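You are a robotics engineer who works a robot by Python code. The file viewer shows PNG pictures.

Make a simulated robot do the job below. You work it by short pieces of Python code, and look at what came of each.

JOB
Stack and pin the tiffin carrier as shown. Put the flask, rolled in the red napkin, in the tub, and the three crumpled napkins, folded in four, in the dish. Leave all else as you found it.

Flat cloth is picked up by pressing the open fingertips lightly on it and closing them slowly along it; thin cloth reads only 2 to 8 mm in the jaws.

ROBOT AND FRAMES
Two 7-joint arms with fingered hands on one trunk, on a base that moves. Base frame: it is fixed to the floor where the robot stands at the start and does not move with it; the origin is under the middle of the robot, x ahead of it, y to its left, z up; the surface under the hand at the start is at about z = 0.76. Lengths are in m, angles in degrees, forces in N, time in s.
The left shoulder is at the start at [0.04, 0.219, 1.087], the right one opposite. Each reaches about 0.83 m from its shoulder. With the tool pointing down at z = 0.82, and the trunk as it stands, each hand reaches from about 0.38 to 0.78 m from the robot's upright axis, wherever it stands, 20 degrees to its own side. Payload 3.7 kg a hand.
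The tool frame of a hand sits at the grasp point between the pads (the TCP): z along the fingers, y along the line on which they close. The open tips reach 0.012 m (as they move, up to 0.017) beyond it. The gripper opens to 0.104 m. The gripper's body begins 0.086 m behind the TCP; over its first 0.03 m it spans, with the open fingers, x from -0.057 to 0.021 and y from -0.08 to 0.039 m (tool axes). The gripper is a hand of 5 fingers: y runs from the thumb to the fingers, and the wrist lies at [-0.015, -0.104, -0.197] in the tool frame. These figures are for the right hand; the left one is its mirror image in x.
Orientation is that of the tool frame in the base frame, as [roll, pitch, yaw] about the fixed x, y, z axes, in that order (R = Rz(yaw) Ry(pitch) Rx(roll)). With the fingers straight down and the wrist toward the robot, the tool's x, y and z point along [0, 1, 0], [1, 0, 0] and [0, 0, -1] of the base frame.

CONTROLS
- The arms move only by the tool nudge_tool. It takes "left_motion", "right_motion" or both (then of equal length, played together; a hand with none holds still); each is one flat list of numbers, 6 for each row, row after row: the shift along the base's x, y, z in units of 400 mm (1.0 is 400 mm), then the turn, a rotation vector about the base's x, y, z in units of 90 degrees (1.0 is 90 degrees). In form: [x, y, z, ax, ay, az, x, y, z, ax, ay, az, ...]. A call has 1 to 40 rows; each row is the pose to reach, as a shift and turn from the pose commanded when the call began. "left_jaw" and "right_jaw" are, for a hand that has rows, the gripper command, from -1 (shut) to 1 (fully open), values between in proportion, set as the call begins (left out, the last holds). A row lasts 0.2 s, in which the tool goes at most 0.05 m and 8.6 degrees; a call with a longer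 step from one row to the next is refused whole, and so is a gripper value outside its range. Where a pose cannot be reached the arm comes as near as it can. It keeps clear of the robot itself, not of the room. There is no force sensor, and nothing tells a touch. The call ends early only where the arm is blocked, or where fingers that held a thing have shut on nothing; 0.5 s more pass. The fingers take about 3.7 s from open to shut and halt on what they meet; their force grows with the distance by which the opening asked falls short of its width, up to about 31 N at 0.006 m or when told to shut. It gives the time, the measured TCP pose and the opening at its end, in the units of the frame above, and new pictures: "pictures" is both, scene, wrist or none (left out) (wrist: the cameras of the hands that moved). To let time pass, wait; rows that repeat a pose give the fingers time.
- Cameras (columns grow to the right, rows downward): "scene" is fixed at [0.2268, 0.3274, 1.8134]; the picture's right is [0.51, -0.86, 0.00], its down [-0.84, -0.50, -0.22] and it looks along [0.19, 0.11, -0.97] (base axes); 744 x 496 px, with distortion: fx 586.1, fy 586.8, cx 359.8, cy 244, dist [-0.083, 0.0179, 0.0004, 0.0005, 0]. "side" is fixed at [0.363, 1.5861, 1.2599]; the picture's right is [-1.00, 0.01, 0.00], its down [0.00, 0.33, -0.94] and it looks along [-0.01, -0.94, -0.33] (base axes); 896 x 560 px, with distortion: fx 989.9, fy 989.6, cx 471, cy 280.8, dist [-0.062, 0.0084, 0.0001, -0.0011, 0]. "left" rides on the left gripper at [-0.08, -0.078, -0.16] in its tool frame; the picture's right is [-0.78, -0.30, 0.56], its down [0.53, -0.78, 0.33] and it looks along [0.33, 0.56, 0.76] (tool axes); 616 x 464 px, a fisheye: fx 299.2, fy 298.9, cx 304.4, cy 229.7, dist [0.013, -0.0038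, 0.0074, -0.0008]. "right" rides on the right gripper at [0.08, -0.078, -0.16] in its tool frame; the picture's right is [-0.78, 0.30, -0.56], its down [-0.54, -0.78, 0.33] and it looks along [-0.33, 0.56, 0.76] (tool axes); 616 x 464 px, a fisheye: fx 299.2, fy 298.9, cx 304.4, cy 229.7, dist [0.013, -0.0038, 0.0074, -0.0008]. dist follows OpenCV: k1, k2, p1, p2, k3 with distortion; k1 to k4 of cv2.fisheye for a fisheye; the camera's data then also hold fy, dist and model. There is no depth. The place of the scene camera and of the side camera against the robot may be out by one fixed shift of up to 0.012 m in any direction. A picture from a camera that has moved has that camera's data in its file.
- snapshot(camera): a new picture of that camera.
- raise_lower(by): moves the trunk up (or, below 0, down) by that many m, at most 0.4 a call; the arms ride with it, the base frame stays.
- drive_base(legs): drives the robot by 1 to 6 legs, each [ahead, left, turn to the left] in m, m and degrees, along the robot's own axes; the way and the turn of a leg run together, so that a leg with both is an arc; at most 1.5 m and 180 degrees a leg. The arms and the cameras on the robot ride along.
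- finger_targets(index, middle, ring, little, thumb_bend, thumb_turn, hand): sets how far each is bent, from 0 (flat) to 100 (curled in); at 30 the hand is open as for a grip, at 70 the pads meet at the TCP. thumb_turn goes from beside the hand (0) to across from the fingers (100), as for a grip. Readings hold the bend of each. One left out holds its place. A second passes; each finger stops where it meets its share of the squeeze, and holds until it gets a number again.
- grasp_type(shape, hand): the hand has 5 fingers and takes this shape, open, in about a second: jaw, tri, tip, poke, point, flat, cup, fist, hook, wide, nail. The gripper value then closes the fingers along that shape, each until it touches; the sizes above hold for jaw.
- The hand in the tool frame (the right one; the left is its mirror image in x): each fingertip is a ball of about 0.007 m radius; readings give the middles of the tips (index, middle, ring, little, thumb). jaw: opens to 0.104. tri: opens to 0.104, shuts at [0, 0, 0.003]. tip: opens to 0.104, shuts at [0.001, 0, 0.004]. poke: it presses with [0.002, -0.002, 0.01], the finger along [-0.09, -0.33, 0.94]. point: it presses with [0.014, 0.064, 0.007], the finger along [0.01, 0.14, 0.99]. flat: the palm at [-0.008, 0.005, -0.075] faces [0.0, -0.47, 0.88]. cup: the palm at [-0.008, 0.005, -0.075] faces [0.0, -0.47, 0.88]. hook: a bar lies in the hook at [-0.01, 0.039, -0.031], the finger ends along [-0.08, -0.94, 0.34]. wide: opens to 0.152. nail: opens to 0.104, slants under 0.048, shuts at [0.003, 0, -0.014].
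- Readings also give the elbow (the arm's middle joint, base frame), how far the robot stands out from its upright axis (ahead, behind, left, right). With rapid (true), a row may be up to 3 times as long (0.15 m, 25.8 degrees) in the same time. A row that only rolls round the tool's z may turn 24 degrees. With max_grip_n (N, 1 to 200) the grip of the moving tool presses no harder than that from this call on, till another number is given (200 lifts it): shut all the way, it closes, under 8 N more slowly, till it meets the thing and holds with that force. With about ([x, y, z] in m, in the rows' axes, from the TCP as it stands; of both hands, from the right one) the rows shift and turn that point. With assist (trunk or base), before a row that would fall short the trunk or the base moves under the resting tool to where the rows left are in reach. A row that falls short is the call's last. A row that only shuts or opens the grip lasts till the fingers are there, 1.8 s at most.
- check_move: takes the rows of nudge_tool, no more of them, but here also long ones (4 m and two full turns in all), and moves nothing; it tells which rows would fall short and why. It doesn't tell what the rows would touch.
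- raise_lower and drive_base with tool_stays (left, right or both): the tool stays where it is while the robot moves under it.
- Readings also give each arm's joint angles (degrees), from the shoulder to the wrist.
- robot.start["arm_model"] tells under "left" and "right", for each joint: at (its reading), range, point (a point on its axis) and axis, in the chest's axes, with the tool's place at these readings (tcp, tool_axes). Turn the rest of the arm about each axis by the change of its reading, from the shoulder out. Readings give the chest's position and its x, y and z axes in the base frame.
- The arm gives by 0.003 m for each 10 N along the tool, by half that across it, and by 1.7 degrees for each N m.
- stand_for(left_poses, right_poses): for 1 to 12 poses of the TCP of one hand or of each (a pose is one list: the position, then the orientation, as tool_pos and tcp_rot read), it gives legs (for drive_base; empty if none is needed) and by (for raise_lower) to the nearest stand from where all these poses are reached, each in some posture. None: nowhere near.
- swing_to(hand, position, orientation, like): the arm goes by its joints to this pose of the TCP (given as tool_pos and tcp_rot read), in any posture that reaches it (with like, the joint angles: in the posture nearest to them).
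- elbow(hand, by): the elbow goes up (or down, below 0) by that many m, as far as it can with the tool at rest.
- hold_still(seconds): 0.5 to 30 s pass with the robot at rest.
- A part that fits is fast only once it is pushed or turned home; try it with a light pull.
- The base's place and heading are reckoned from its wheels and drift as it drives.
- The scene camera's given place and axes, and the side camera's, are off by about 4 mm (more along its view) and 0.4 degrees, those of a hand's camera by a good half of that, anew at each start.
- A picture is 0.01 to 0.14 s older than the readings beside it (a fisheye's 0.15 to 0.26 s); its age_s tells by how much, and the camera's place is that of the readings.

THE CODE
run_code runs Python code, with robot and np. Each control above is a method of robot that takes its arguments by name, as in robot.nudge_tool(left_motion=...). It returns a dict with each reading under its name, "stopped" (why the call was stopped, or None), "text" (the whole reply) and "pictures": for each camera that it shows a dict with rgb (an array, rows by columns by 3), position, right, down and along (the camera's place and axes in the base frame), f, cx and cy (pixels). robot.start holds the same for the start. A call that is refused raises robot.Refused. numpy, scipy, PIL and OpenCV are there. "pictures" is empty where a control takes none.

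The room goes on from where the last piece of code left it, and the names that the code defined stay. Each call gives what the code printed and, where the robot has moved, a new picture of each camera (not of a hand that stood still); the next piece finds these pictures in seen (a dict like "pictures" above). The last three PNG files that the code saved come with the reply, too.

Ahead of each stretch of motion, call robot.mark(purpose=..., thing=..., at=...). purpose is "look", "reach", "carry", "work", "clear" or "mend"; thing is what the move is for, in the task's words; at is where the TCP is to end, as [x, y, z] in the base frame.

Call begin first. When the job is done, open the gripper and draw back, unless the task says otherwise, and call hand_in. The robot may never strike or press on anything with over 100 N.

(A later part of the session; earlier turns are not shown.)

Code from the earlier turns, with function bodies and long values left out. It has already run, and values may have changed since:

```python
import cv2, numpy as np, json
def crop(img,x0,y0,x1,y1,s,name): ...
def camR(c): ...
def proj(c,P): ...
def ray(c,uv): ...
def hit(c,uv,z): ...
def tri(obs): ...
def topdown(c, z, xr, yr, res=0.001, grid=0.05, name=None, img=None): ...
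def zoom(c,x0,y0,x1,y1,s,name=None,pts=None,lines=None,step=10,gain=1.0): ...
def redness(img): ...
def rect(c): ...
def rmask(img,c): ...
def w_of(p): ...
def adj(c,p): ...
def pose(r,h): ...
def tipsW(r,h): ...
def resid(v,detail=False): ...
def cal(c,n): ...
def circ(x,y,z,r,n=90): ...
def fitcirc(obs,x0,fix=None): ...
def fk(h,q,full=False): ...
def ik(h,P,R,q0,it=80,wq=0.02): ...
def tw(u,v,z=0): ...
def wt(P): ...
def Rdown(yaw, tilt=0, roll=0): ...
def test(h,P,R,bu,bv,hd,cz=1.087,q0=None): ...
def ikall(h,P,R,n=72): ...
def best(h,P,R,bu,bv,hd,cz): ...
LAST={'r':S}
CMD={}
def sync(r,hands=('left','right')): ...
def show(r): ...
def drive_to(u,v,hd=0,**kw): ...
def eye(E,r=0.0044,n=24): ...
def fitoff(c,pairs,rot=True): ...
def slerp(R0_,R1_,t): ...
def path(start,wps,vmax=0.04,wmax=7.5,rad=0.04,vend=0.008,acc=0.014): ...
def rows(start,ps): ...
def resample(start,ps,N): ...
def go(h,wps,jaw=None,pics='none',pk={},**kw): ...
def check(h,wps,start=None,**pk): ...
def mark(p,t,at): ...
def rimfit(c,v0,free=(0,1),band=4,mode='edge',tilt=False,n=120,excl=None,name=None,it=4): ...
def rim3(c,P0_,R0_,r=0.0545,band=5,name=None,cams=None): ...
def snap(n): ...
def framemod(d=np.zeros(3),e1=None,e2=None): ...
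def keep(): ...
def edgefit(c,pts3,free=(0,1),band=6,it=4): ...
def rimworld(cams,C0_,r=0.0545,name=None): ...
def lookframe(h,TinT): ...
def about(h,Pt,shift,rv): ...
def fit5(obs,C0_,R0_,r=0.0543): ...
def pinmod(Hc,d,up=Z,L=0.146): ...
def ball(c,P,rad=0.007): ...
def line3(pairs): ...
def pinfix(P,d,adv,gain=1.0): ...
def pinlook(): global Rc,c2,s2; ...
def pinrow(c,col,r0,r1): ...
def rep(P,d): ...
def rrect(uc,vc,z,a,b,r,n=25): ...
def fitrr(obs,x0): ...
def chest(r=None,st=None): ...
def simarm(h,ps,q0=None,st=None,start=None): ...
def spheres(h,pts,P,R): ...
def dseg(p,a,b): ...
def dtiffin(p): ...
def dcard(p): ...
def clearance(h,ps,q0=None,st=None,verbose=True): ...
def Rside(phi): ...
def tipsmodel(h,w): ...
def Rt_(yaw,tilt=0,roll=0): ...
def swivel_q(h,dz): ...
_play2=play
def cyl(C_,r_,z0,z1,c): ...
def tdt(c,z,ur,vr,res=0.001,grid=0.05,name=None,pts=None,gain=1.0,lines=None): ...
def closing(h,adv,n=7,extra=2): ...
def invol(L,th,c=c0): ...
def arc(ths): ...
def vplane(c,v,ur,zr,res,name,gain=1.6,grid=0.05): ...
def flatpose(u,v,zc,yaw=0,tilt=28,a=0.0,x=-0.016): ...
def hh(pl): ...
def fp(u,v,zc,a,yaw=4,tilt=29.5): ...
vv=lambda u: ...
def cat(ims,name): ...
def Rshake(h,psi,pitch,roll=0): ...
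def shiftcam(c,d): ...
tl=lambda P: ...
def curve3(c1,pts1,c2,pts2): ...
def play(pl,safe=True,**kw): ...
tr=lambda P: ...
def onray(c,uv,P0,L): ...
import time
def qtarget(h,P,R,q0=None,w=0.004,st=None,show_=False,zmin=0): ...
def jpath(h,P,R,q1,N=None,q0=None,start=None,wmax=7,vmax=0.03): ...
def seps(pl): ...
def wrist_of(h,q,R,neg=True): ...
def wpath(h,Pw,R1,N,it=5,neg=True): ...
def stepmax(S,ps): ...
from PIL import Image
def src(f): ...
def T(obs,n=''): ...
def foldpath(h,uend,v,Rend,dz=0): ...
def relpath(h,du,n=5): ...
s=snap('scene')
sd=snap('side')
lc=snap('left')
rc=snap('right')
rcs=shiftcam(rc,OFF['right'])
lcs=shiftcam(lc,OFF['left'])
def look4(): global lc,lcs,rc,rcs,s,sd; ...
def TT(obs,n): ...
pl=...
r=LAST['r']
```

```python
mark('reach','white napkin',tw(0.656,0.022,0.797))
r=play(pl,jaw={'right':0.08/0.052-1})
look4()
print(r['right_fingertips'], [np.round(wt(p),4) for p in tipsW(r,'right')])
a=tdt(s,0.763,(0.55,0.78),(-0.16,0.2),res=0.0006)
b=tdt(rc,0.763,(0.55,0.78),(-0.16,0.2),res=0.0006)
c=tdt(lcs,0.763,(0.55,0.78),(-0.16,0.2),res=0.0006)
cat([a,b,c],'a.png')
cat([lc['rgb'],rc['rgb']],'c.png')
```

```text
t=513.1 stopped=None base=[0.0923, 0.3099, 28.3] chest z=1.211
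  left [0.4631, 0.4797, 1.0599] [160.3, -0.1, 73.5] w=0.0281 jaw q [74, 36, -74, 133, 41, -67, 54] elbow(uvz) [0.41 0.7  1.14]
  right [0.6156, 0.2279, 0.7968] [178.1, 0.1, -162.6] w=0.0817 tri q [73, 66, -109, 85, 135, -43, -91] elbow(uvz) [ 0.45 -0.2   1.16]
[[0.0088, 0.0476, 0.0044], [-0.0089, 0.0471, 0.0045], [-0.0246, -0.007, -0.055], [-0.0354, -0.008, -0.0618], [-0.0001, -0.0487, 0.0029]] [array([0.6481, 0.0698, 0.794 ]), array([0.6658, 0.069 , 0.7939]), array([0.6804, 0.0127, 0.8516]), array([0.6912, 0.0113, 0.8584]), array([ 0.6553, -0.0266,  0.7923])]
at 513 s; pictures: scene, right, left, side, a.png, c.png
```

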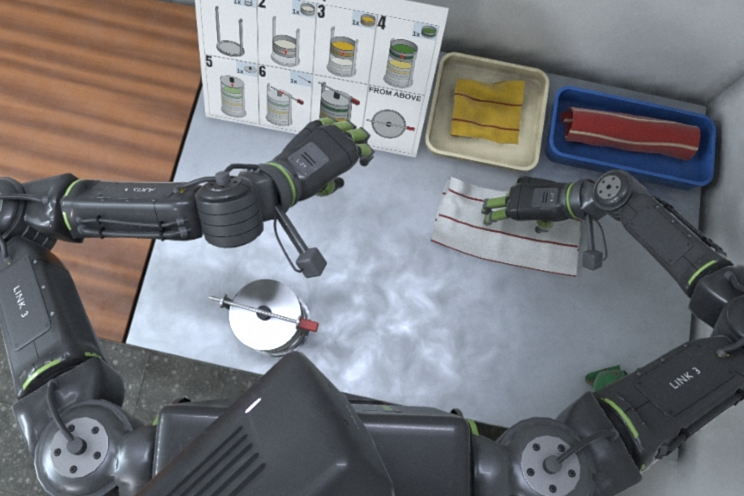

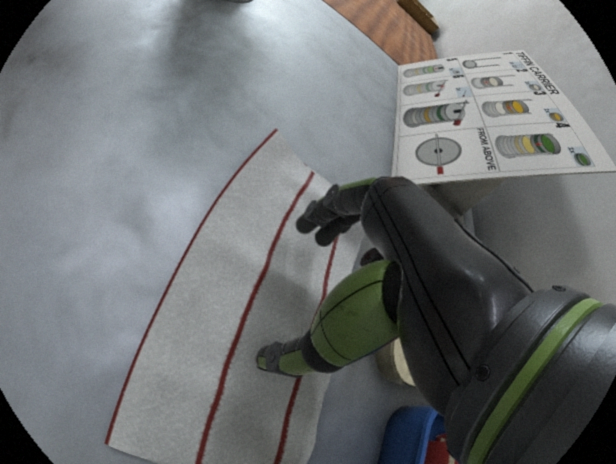

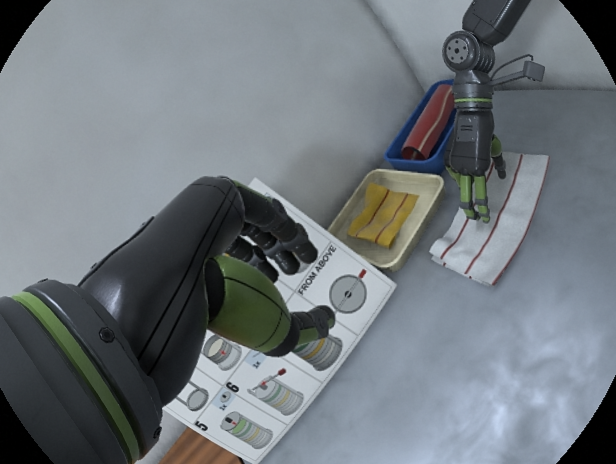

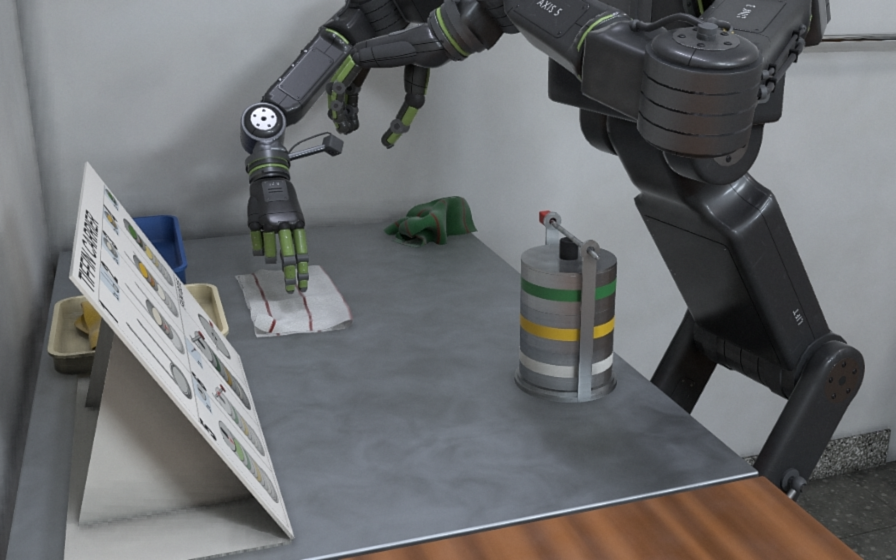

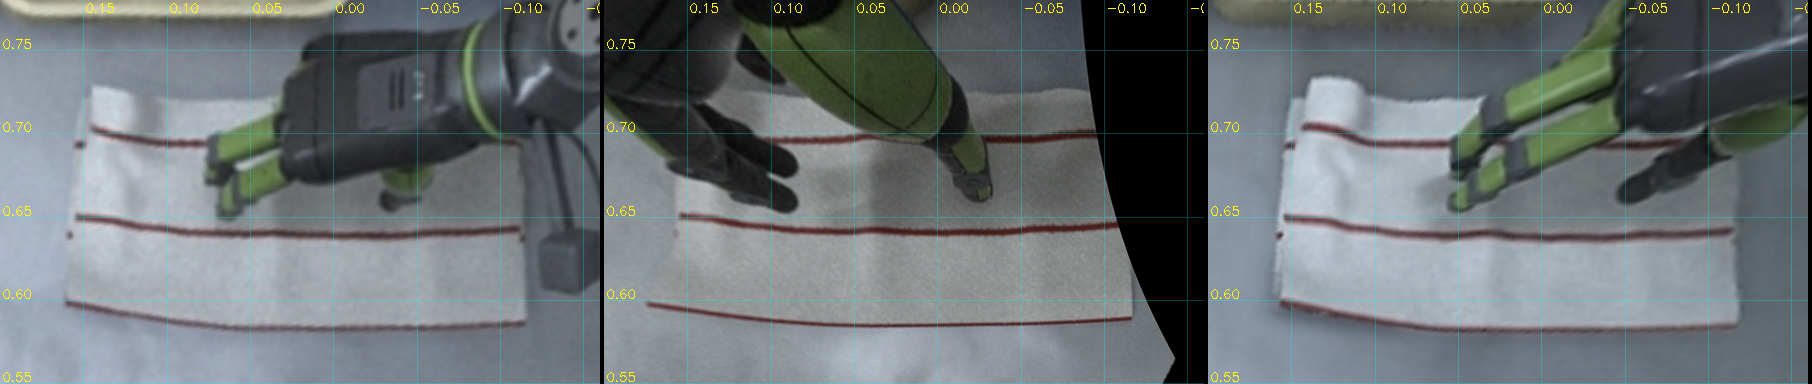

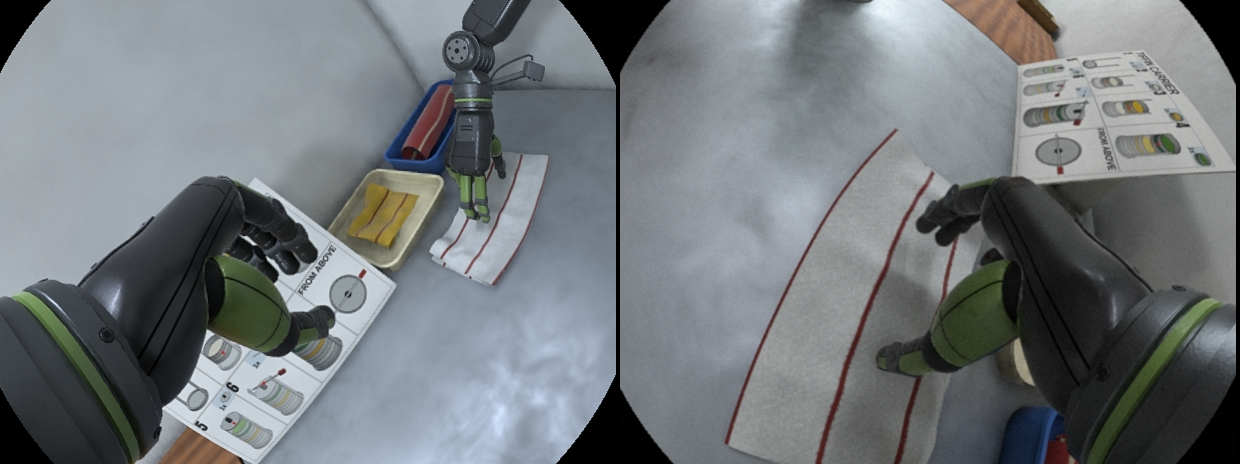

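```python
mark('reach','white napkin',tw(0.655,0.023,0.768))
r=go('right',[(tw(0.655,0.023,0.768),Rt_(89,1.6))],pk=dict(vmax=0.012,vend=0.004))
print([np.round(wt(p),4) for p in tipsW(r,'right')])
mark('work','white napkin',tw(0.655,0.005,0.768))
r=play({'right':closing('right',-0.018,n=6,extra=1)},jaw={'right':0.044/0.052-1},max_grip_n=20)
print([np.round(wt(p),4) for p in tipsW(r,'right')])
look4()
a=tdt(s,0.763,(0.55,0.78),(-0.16,0.2),res=0.0006)
b=tdt(rc,0.763,(0.55,0.78),(-0.16,0.2),res=0.0006)
c=tdt(lcs,0.763,(0.55,0.78),(-0.16,0.2),res=0.0006)
cat([a,b,c],'a.png')
cat([zoom(sd,200,220,400,360,4),zoom(lc,400,120,580,300,4)],'c.png')
```

```text
t=514.2 stopped=None base=[0.0922, 0.3099, 28.3] chest z=1.211
  left [0.4622, 0.4806, 1.0602] [160.2, -0.1, 73.5] w=0.0281 jaw q [74, 36, -74, 133, 41, -66, 54] elbow(uvz) [0.41 0.7  1.14]
  right [0.6144, 0.2297, 0.7722] [179.1, 0.1, -162.7] w=0.0813 tri q [69, 63, -108, 82, 135, -42, -92] elbow(uvz) [ 0.46 -0.19  1.15]
[array([0.6476, 0.0718, 0.7685]), array([0.6653, 0.071 , 0.7685]), array([0.6798, 0.0157, 0.8271]), array([0.6906, 0.0144, 0.8339]), array([ 0.6528, -0.0266,  0.7688])]
t=516.1 stopped=None base=[0.0923, 0.3099, 28.3] chest z=1.211
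  left [0.462, 0.4803, 1.0603] [160.3, -0.1, 73.5] w=0.0281 jaw q [74, 36, -74, 133, 41, -67, 54] elbow(uvz) [0.41 0.7  1.15]
  right [0.6201, 0.2132, 0.7706] [178.4, 0.1, -162.7] w=0.0251 tri q [67, 64, -106, 80, 137, -44, -96] elbow(uvz) [ 0.45 -0.2   1.15]
[array([0.6481, 0.0217, 0.7695]), array([0.6648, 0.0223, 0.7695]), array([ 0.6799, -0.0024,  0.8331]), array([ 0.6914, -0.0037,  0.8376]), array([ 0.654 , -0.0051,  0.7701])]
at 516 s; pictures: scene, right, side, a.png, c.png
```

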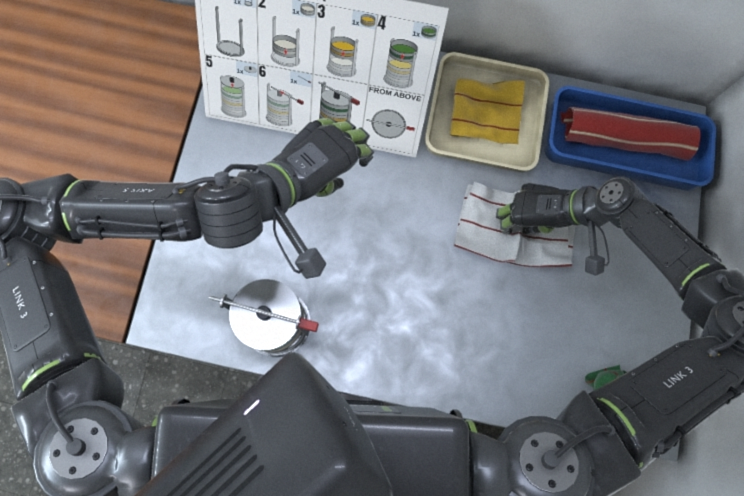

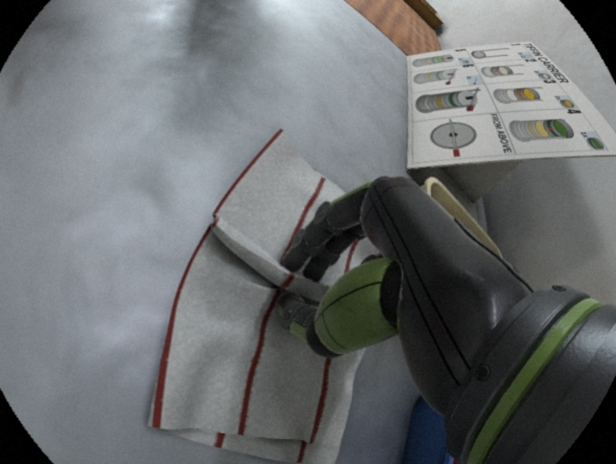

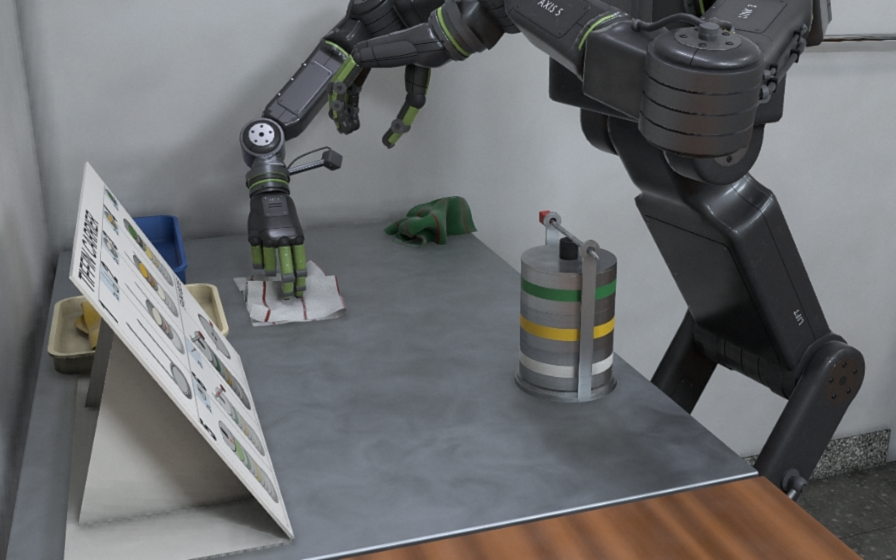

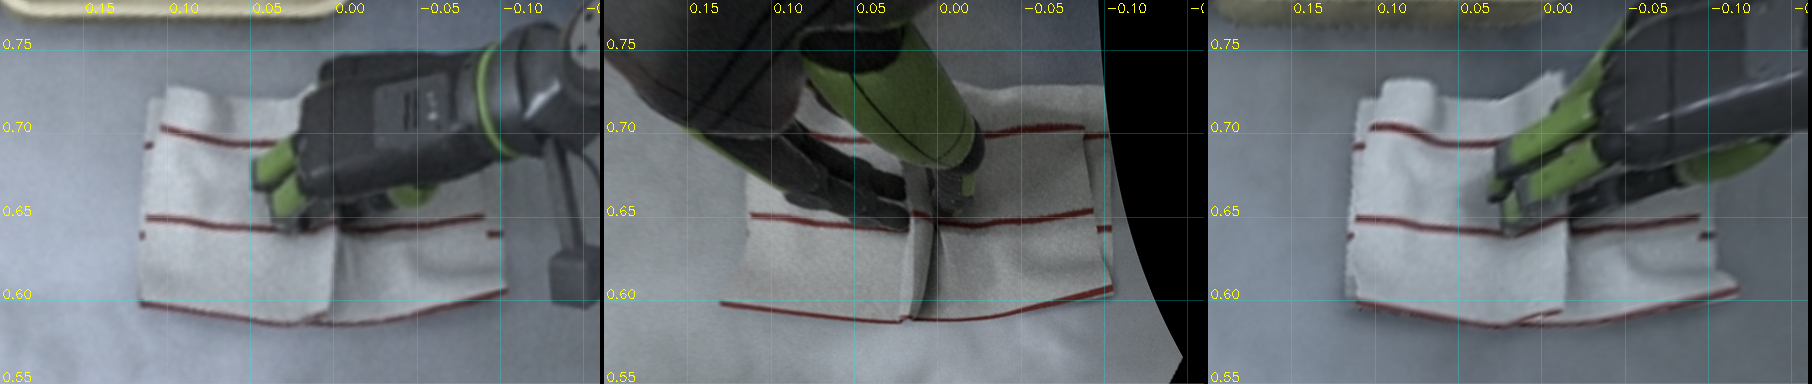

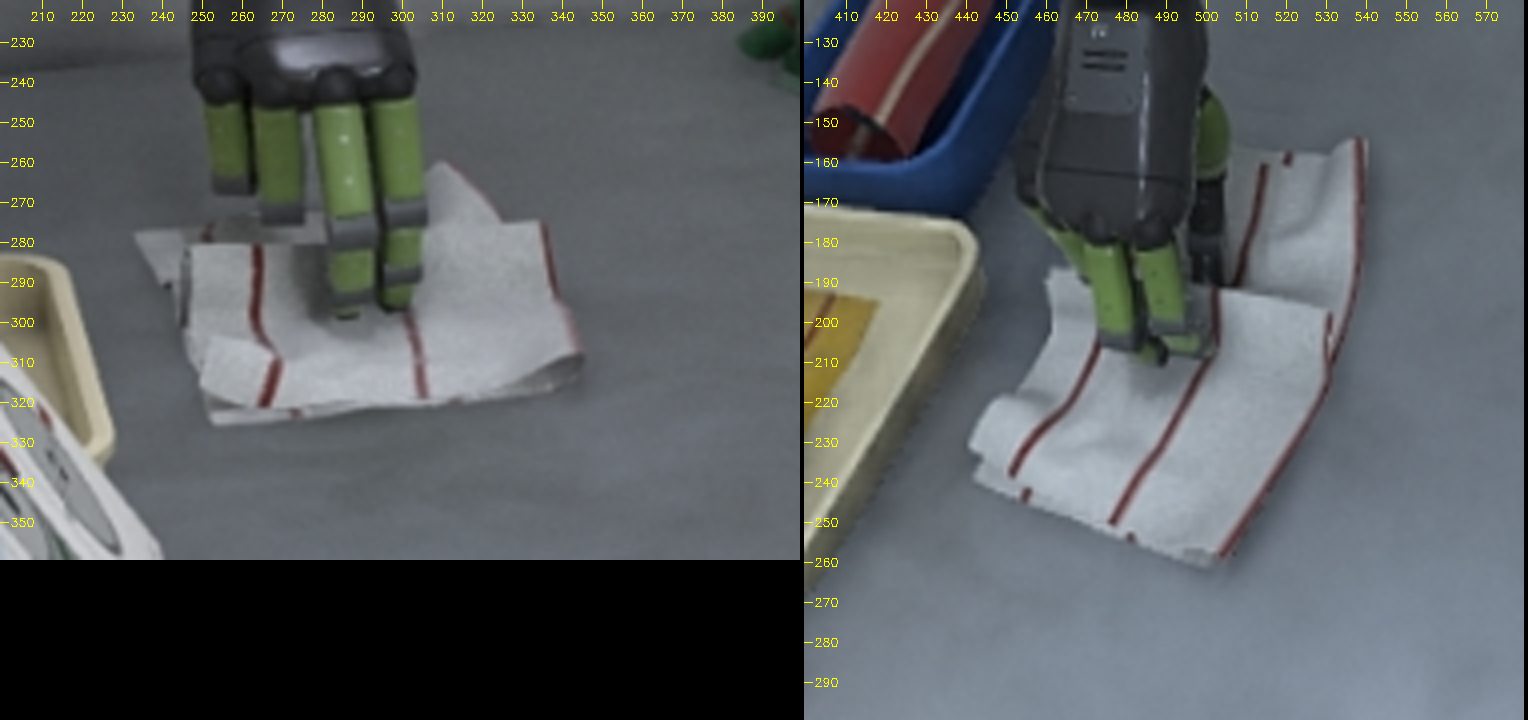

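```python
r=play({'right':closing('right',0.001,n=4,extra=4)},jaw={'right':-1},max_grip_n=20)
print([np.round(wt(p),4) for p in tipsW(r,'right')])
mark('work','white napkin',tw(0.655,0.008,0.84))
r=go('right',[(tw(0.655,0.008,0.835),Rt_(89,1))],pk=dict(vmax=0.014,vend=0.01))
look4()
cat([zoom(sd,200,180,400,360,4),zoom(lc,400,100,580,280,4)],'c.png')
```

```text
t=518.4 stopped=None base=[0.0923, 0.3099, 28.3] chest z=1.211
  left [0.4621, 0.4803, 1.0602] [160.3, -0.1, 73.5] w=0.0281 jaw q [74, 36, -74, 133, 41, -66, 54] elbow(uvz) [0.41 0.7  1.14]
  right [0.6202, 0.2144, 0.7719] [178.4, 0.2, -162.7] w=0.0057 tri q [67, 64, -106, 80, 137, -44, -96] elbow(uvz) [ 0.45 -0.2   1.15]
[array([0.6468, 0.0147, 0.7696]), array([0.6647, 0.0147, 0.7687]), array([0.6806, 0.001 , 0.8378]), array([ 0.692 , -0.0001,  0.8428]), array([0.6549, 0.0025, 0.7723])]
t=519.9 stopped=None base=[0.0923, 0.3099, 28.3] chest z=1.210
  left [0.4626, 0.48, 1.0599] [160.3, -0.1, 73.5] w=0.0281 jaw q [74, 36, -74, 133, 41, -67, 54] elbow(uvz) [0.41 0.7  1.14]
  right [0.6194, 0.2141, 0.8354] [179.0, 0.2, -162.7] w=0.0023 tri q [78, 70, -108, 89, 130, -47, -85] elbow(uvz) [ 0.44 -0.21  1.18]
at 520 s; pictures: scene, right, side, c.png
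```

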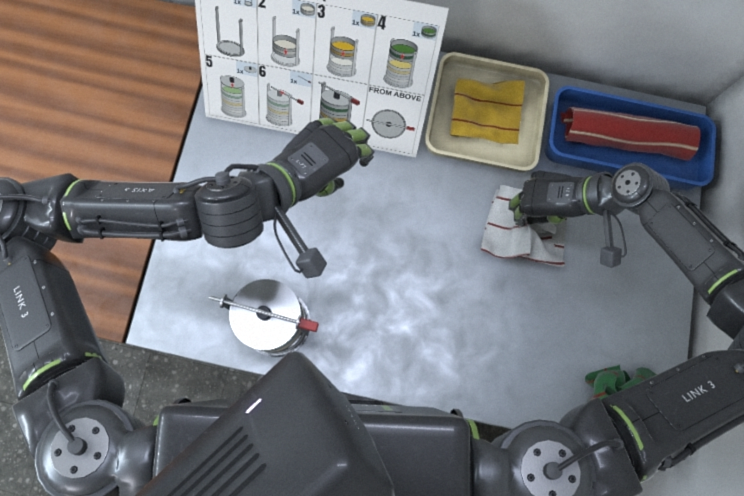

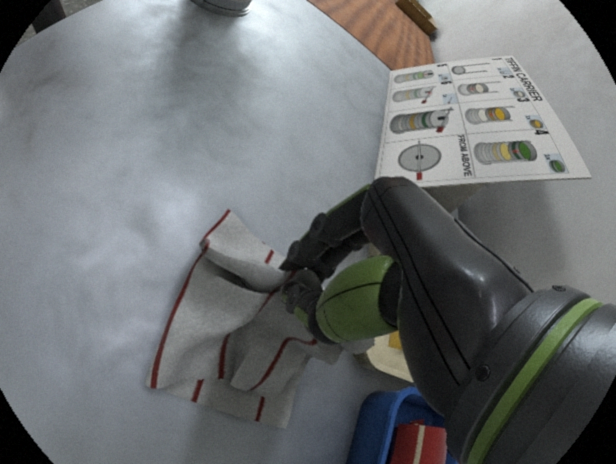

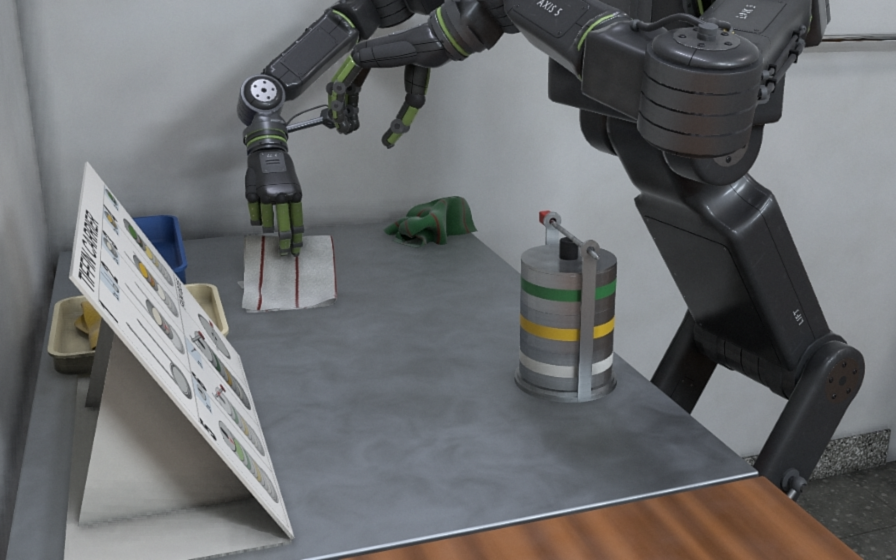

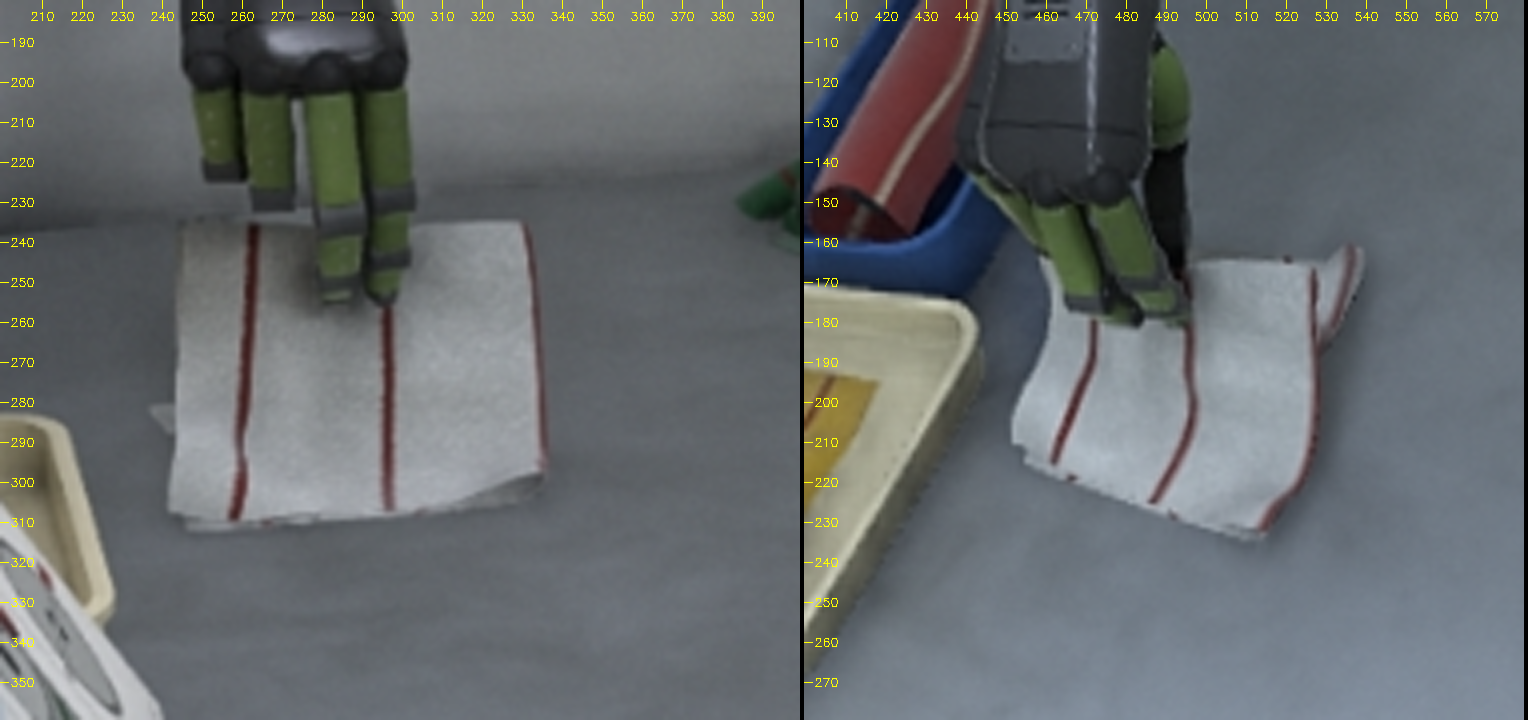

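```python
zoom(rc,130,190,400,450,4,name='a.png',gain=1.5)
zoom(s,470,165,590,285,8,name='b.png')
```

```text
at 520 s; pictures: a.png, b.png
```

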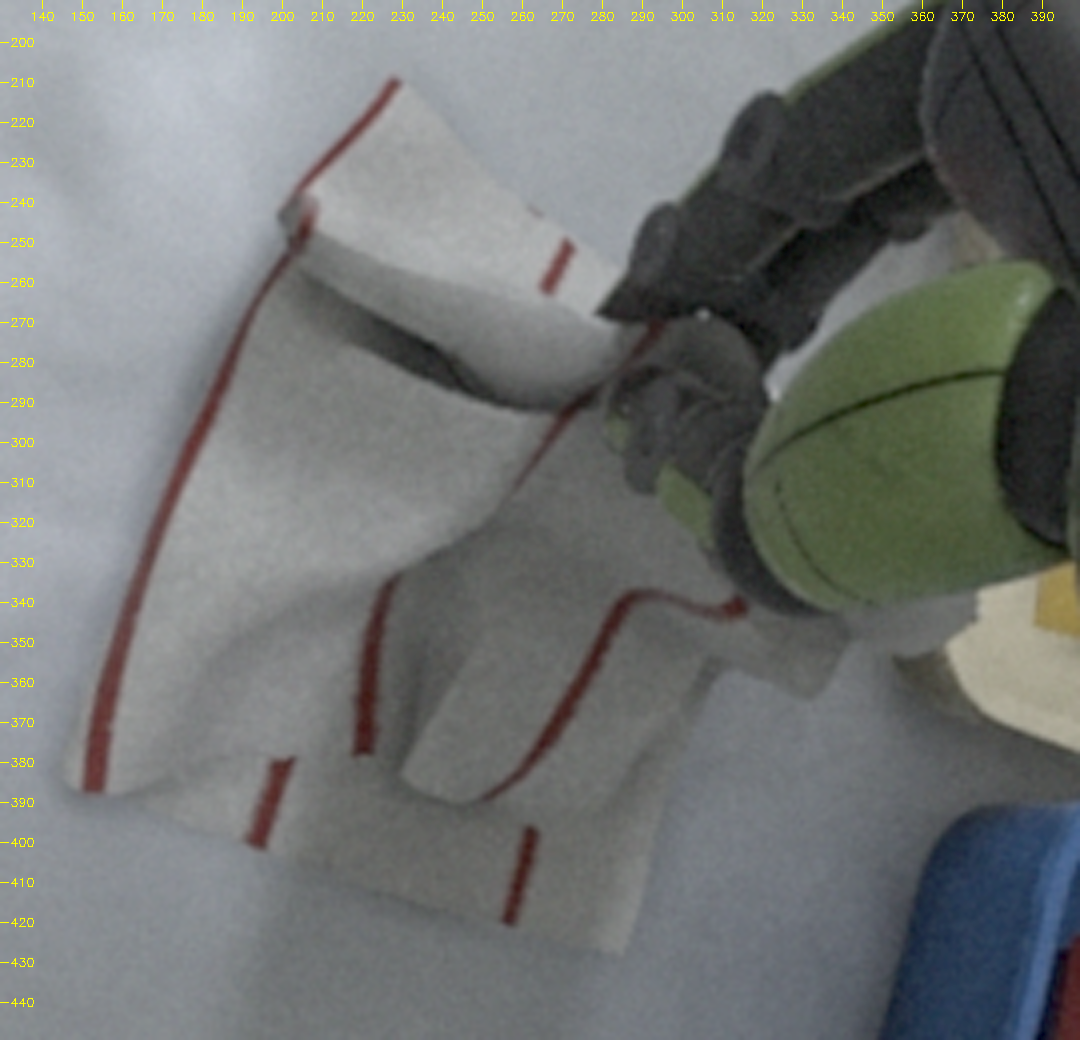

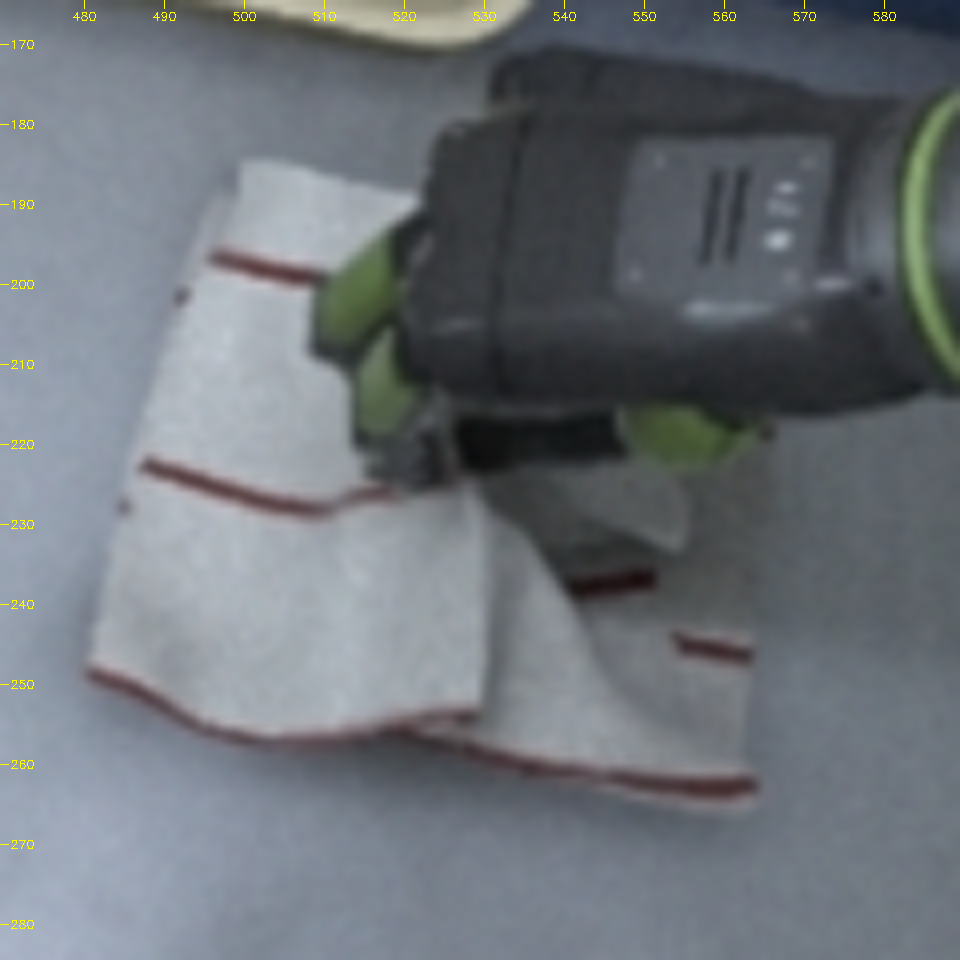

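```python
for n,p in [('bot far R',(285,428)),('bot s1',(257,420)),('bot s2',(194,401)),('top s2',(220,378)),('top far',(290,385)),('crease R',(153,387))]:
    print(n,np.round(wt(hit(rcs,p,0.761)),3))
for n,p in [('bot s2 R',(563.5,246.5)),('top s2 R',(551,237)),('L bot s1',(492,201.5)),('L top s1',(496,196.5)),('L top s2',(487.5,222.5)),('L bot s2',(485,228))]:
    print(n,np.round(wt(hit(s,p,0.761)),3))
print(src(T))
T([(s,(564,262)),(rcs,(153,387))],'crease R')
T([(s,(481,249)),(rcs,(228,209)),(sd,(335,297))],'crease L')
T([(s,(529,254)),(rcs,(207,240)),(sd,(331,236))],'apex near')
T([(rcs,(372,338)),(sd,(245,235))],'apex far')
T([(s,(551,237)),(rcs,(220,378))],'top s2 R')
T([(s,(563.5,246.5)),(rcs,(194,401))],'bot s2 R')
```

```text
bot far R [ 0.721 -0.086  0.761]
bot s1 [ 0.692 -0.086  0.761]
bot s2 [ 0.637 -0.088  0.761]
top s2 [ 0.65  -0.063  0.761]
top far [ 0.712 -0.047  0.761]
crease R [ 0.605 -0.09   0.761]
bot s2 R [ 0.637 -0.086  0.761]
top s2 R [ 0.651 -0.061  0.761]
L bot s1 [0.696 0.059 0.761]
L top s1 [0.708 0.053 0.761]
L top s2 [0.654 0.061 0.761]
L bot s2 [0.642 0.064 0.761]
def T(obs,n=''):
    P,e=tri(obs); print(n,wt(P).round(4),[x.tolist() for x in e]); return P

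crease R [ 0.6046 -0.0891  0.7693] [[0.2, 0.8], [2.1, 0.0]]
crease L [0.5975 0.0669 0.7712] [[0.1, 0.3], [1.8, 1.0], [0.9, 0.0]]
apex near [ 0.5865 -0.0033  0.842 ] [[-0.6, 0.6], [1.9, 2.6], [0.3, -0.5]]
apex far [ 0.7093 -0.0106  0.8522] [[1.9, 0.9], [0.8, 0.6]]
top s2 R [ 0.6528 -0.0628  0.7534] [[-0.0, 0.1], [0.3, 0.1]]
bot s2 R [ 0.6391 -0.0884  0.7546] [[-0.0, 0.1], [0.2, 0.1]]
at 520 s; pictures: none, as the robot has not moved
```

```python
mark('carry','white napkin',tw(0.70,0.03,0.935))
r=go('right',[(tw(0.657,0.008,0.915),Rt_(89,1)),(tw(0.70,0.03,0.935),Rt_(55,6))],pk=dict(vmax=0.018,vend=0.008,wmax=5))
look4()
cat([zoom(sd,150,120,400,360,4),zoom(lc,380,60,580,260,4)],'c.png')
zoom(rc,130,190,400,450,4,name='a.png',gain=1.5)
```

```text
t=523.0 stopped=None base=[0.0923, 0.3099, 28.3] chest z=1.210
  left [0.4627, 0.4801, 1.0598] [160.3, -0.1, 73.5] w=0.0281 jaw q [74, 36, -74, 133, 41, -67, 54] elbow(uvz) [0.41 0.7  1.14]
  right [0.6559, 0.2489, 0.9357] [173.8, 0.2, 163.4] w=0.0019 tri q [92, 78, -109, 105, 108, -34, -32] elbow(uvz) [ 0.4  -0.23  1.21]
at 524 s; pictures: scene, right, side, c.png, a.png
```

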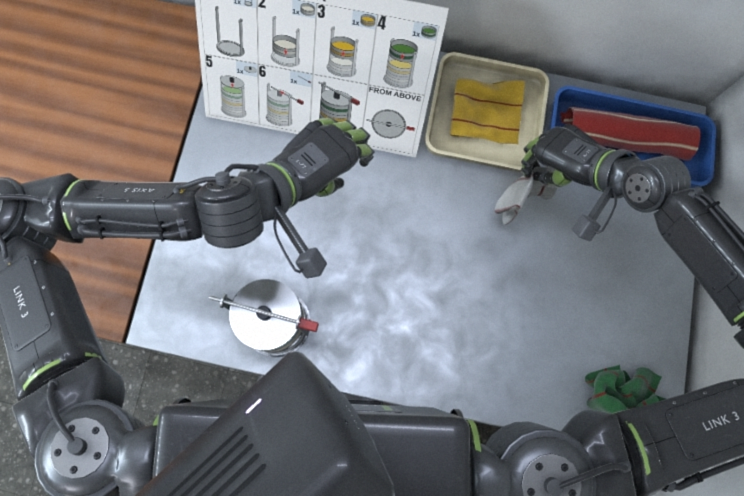

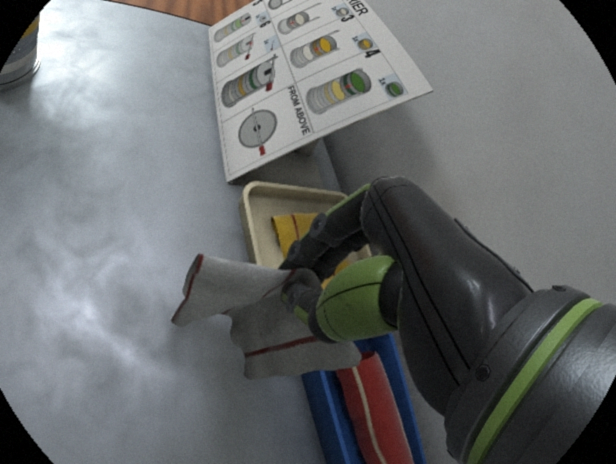

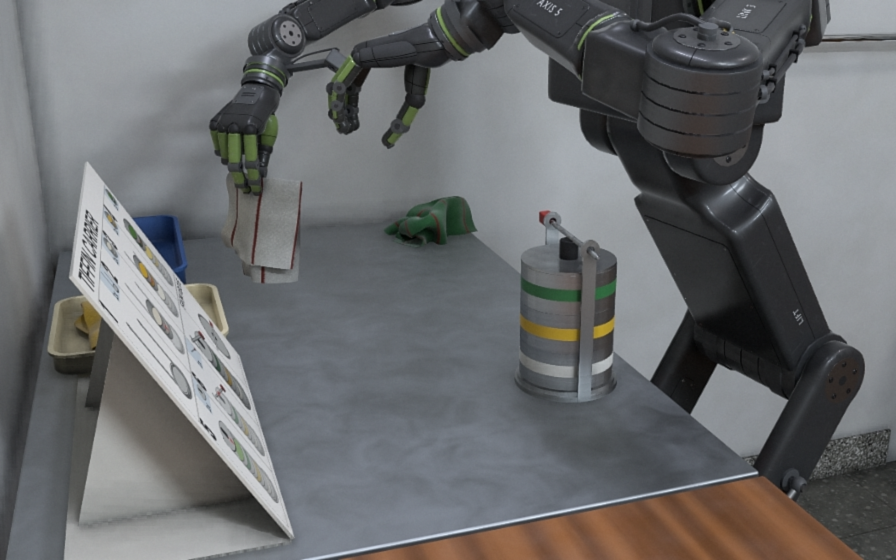

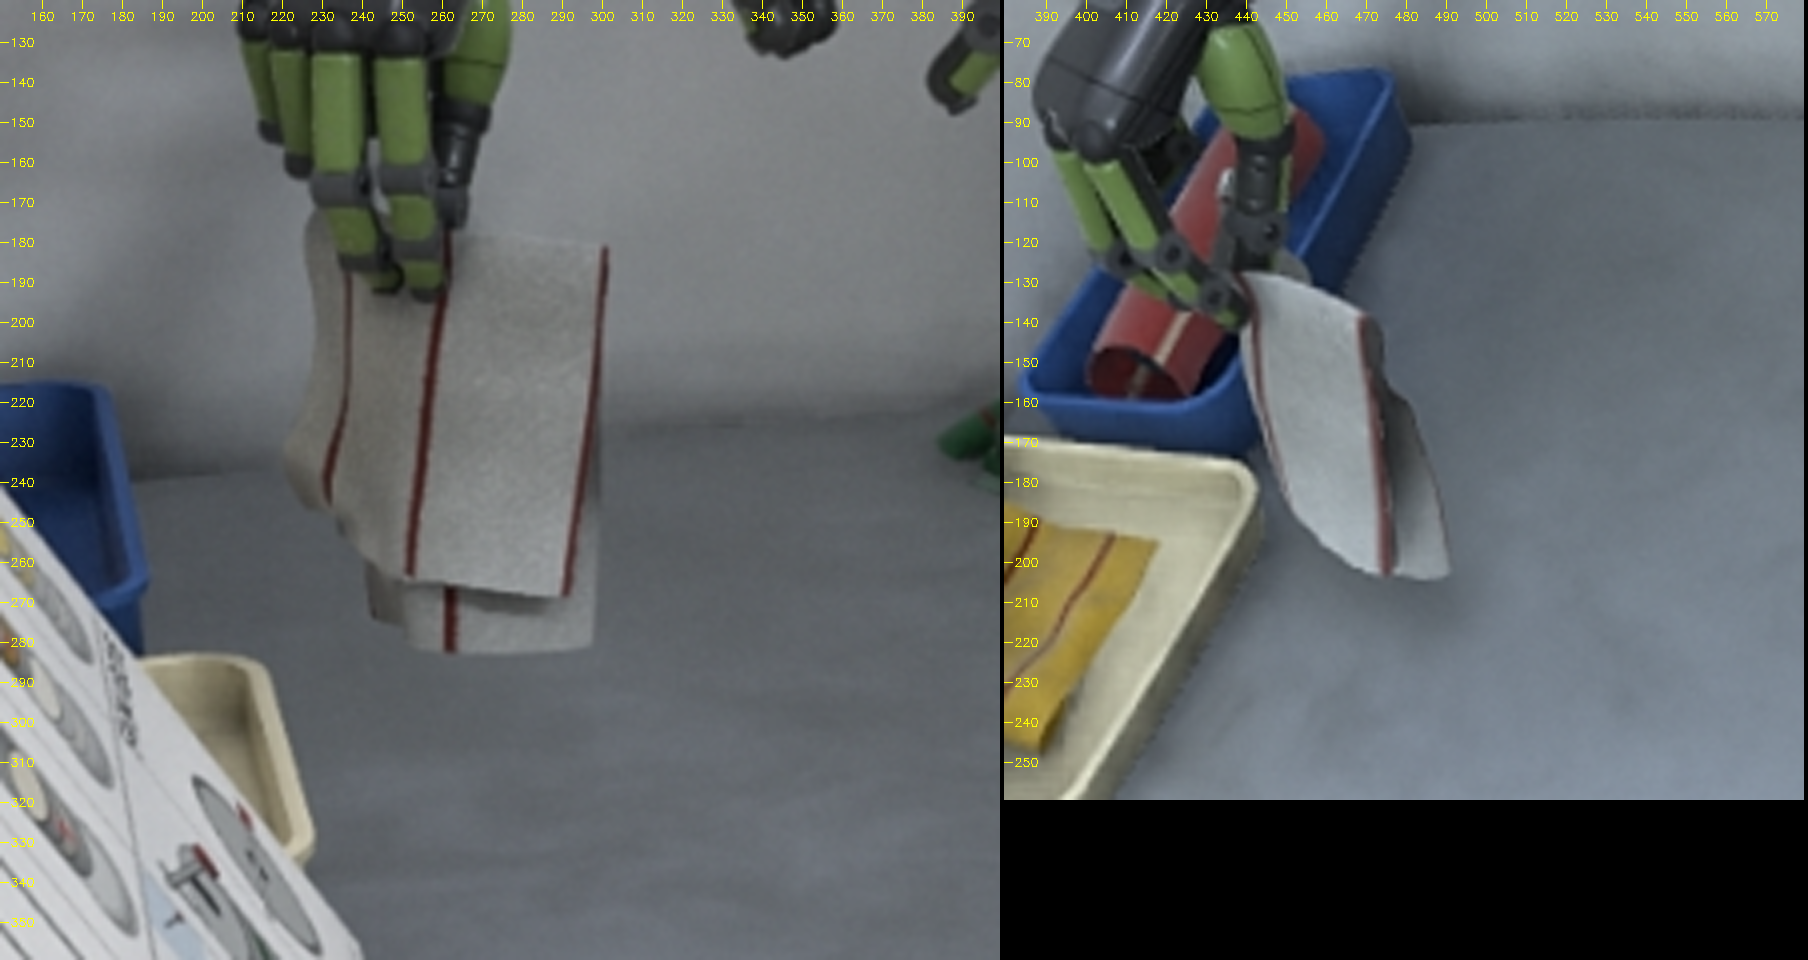

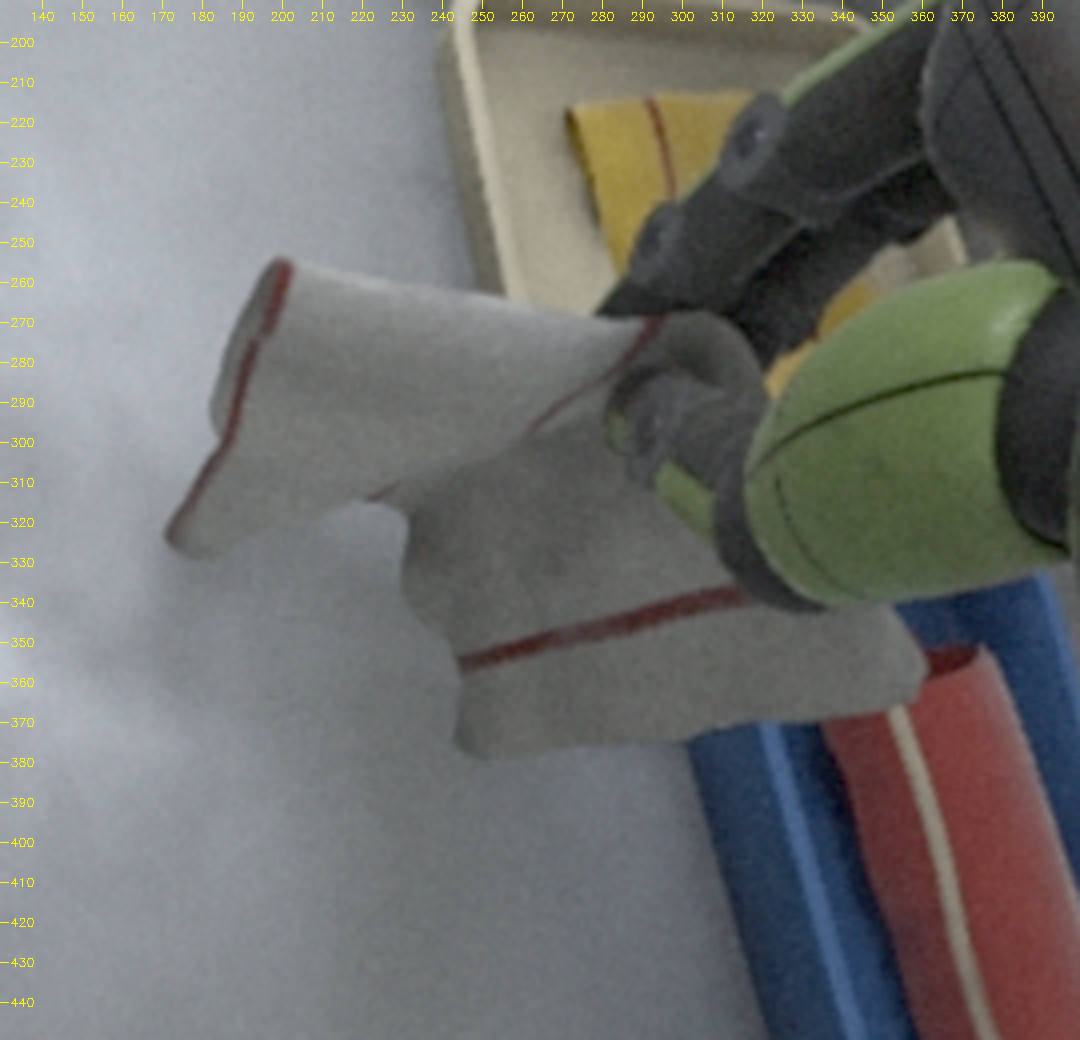

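```python
A=T([(sd,(301,181)),(lcs,(469,139)),(rcs,(200,255))],'apex near')
L_=T([(sd,(291,268)),(lcs,(475,203))],'crease finger side')
R_=T([(sd,(298,280)),(lcs,(491,203)),(rcs,(171,324))],'crease thumb side')
print(np.linalg.norm(A-L_),np.linalg.norm(A-R_))
zoom(s,470,140,590,240,8,name='b.png')
```

```text
apex near [0.6335 0.0492 0.94  ] [[0.8, 0.1], [0.6, 0.3], [3.6, -0.2]]
crease finger side [0.6582 0.0618 0.8205] [[-0.3, -0.2], [0.2, 0.2]]
crease thumb side [0.6462 0.0334 0.7912] [[-0.9, 0.3], [1.1, -0.4], [0.2, -1.4]]
0.12261438542166725 0.15011027982162978
at 524 s; pictures: b.png
```

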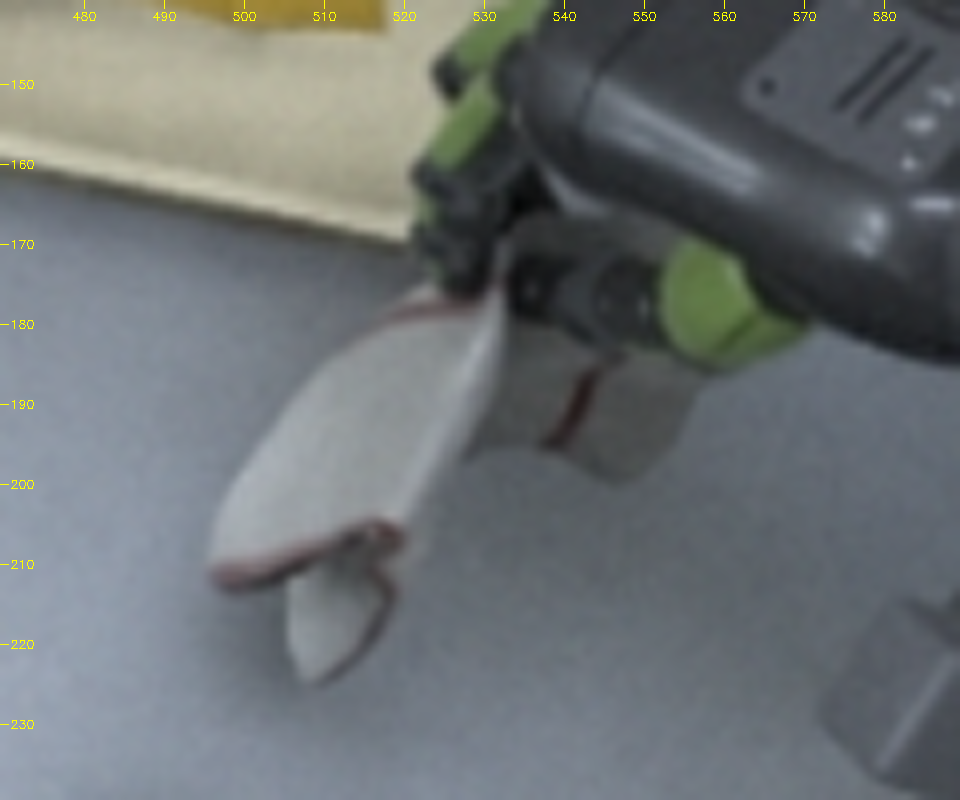

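```python
wps=[(tw(0.765,0.085,0.950),Rt_(15,10),0.02),(tw(0.805,0.10,0.943),Rt_(0,11),0.014),(tw(0.818,0.10,0.917),Rt_(0,11),0.010),(tw(0.838,0.10,0.894),Rt_(0,11),0.010),(tw(0.862,0.10,0.874),Rt_(0,9),0.010)]
p=path(CMD['right'],wps,wmax=5,rad=0.02,vend=0.006,acc=0.004)
print(len(p),clearance('right',p,verbose=False)[0],hh({'right':p}))
mark('carry','white napkin',tw(0.906,0.10,0.80))
r=play({'right':p})
look4()
cat([zoom(sd,30,170,260,390,4),zoom(lc,290,100,490,300,4)],'c.png')
zoom(rc,110,170,400,460,3.5,name='a.png',gain=1.5)
```

```text
21 {'tiffin': (0.319, 'cam', 7), 'wall': (0.049, 'elbow', 0), 'card': (0.091, 'knuckle', 18), 'table': (0.165, 'knuckle', 20)} (0.116, 'tips', 'cam', 11)
t=529.1 stopped=None base=[0.0923, 0.3099, 28.3] chest z=1.210
  left [0.4625, 0.4804, 1.0599] [160.3, -0.1, 73.5] w=0.0281 jaw q [74, 36, -73, 133, 41, -67, 54] elbow(uvz) [0.41 0.7  1.14]
  right [0.7867, 0.3677, 0.8738] [171.0, 0.2, 108.6] w=0.0015 tri q [81, 44, -106, 82, 36, -46, 79] elbow(uvz) [ 0.54 -0.11  1.17]
at 530 s; pictures: scene, right, side, c.png, a.png
```

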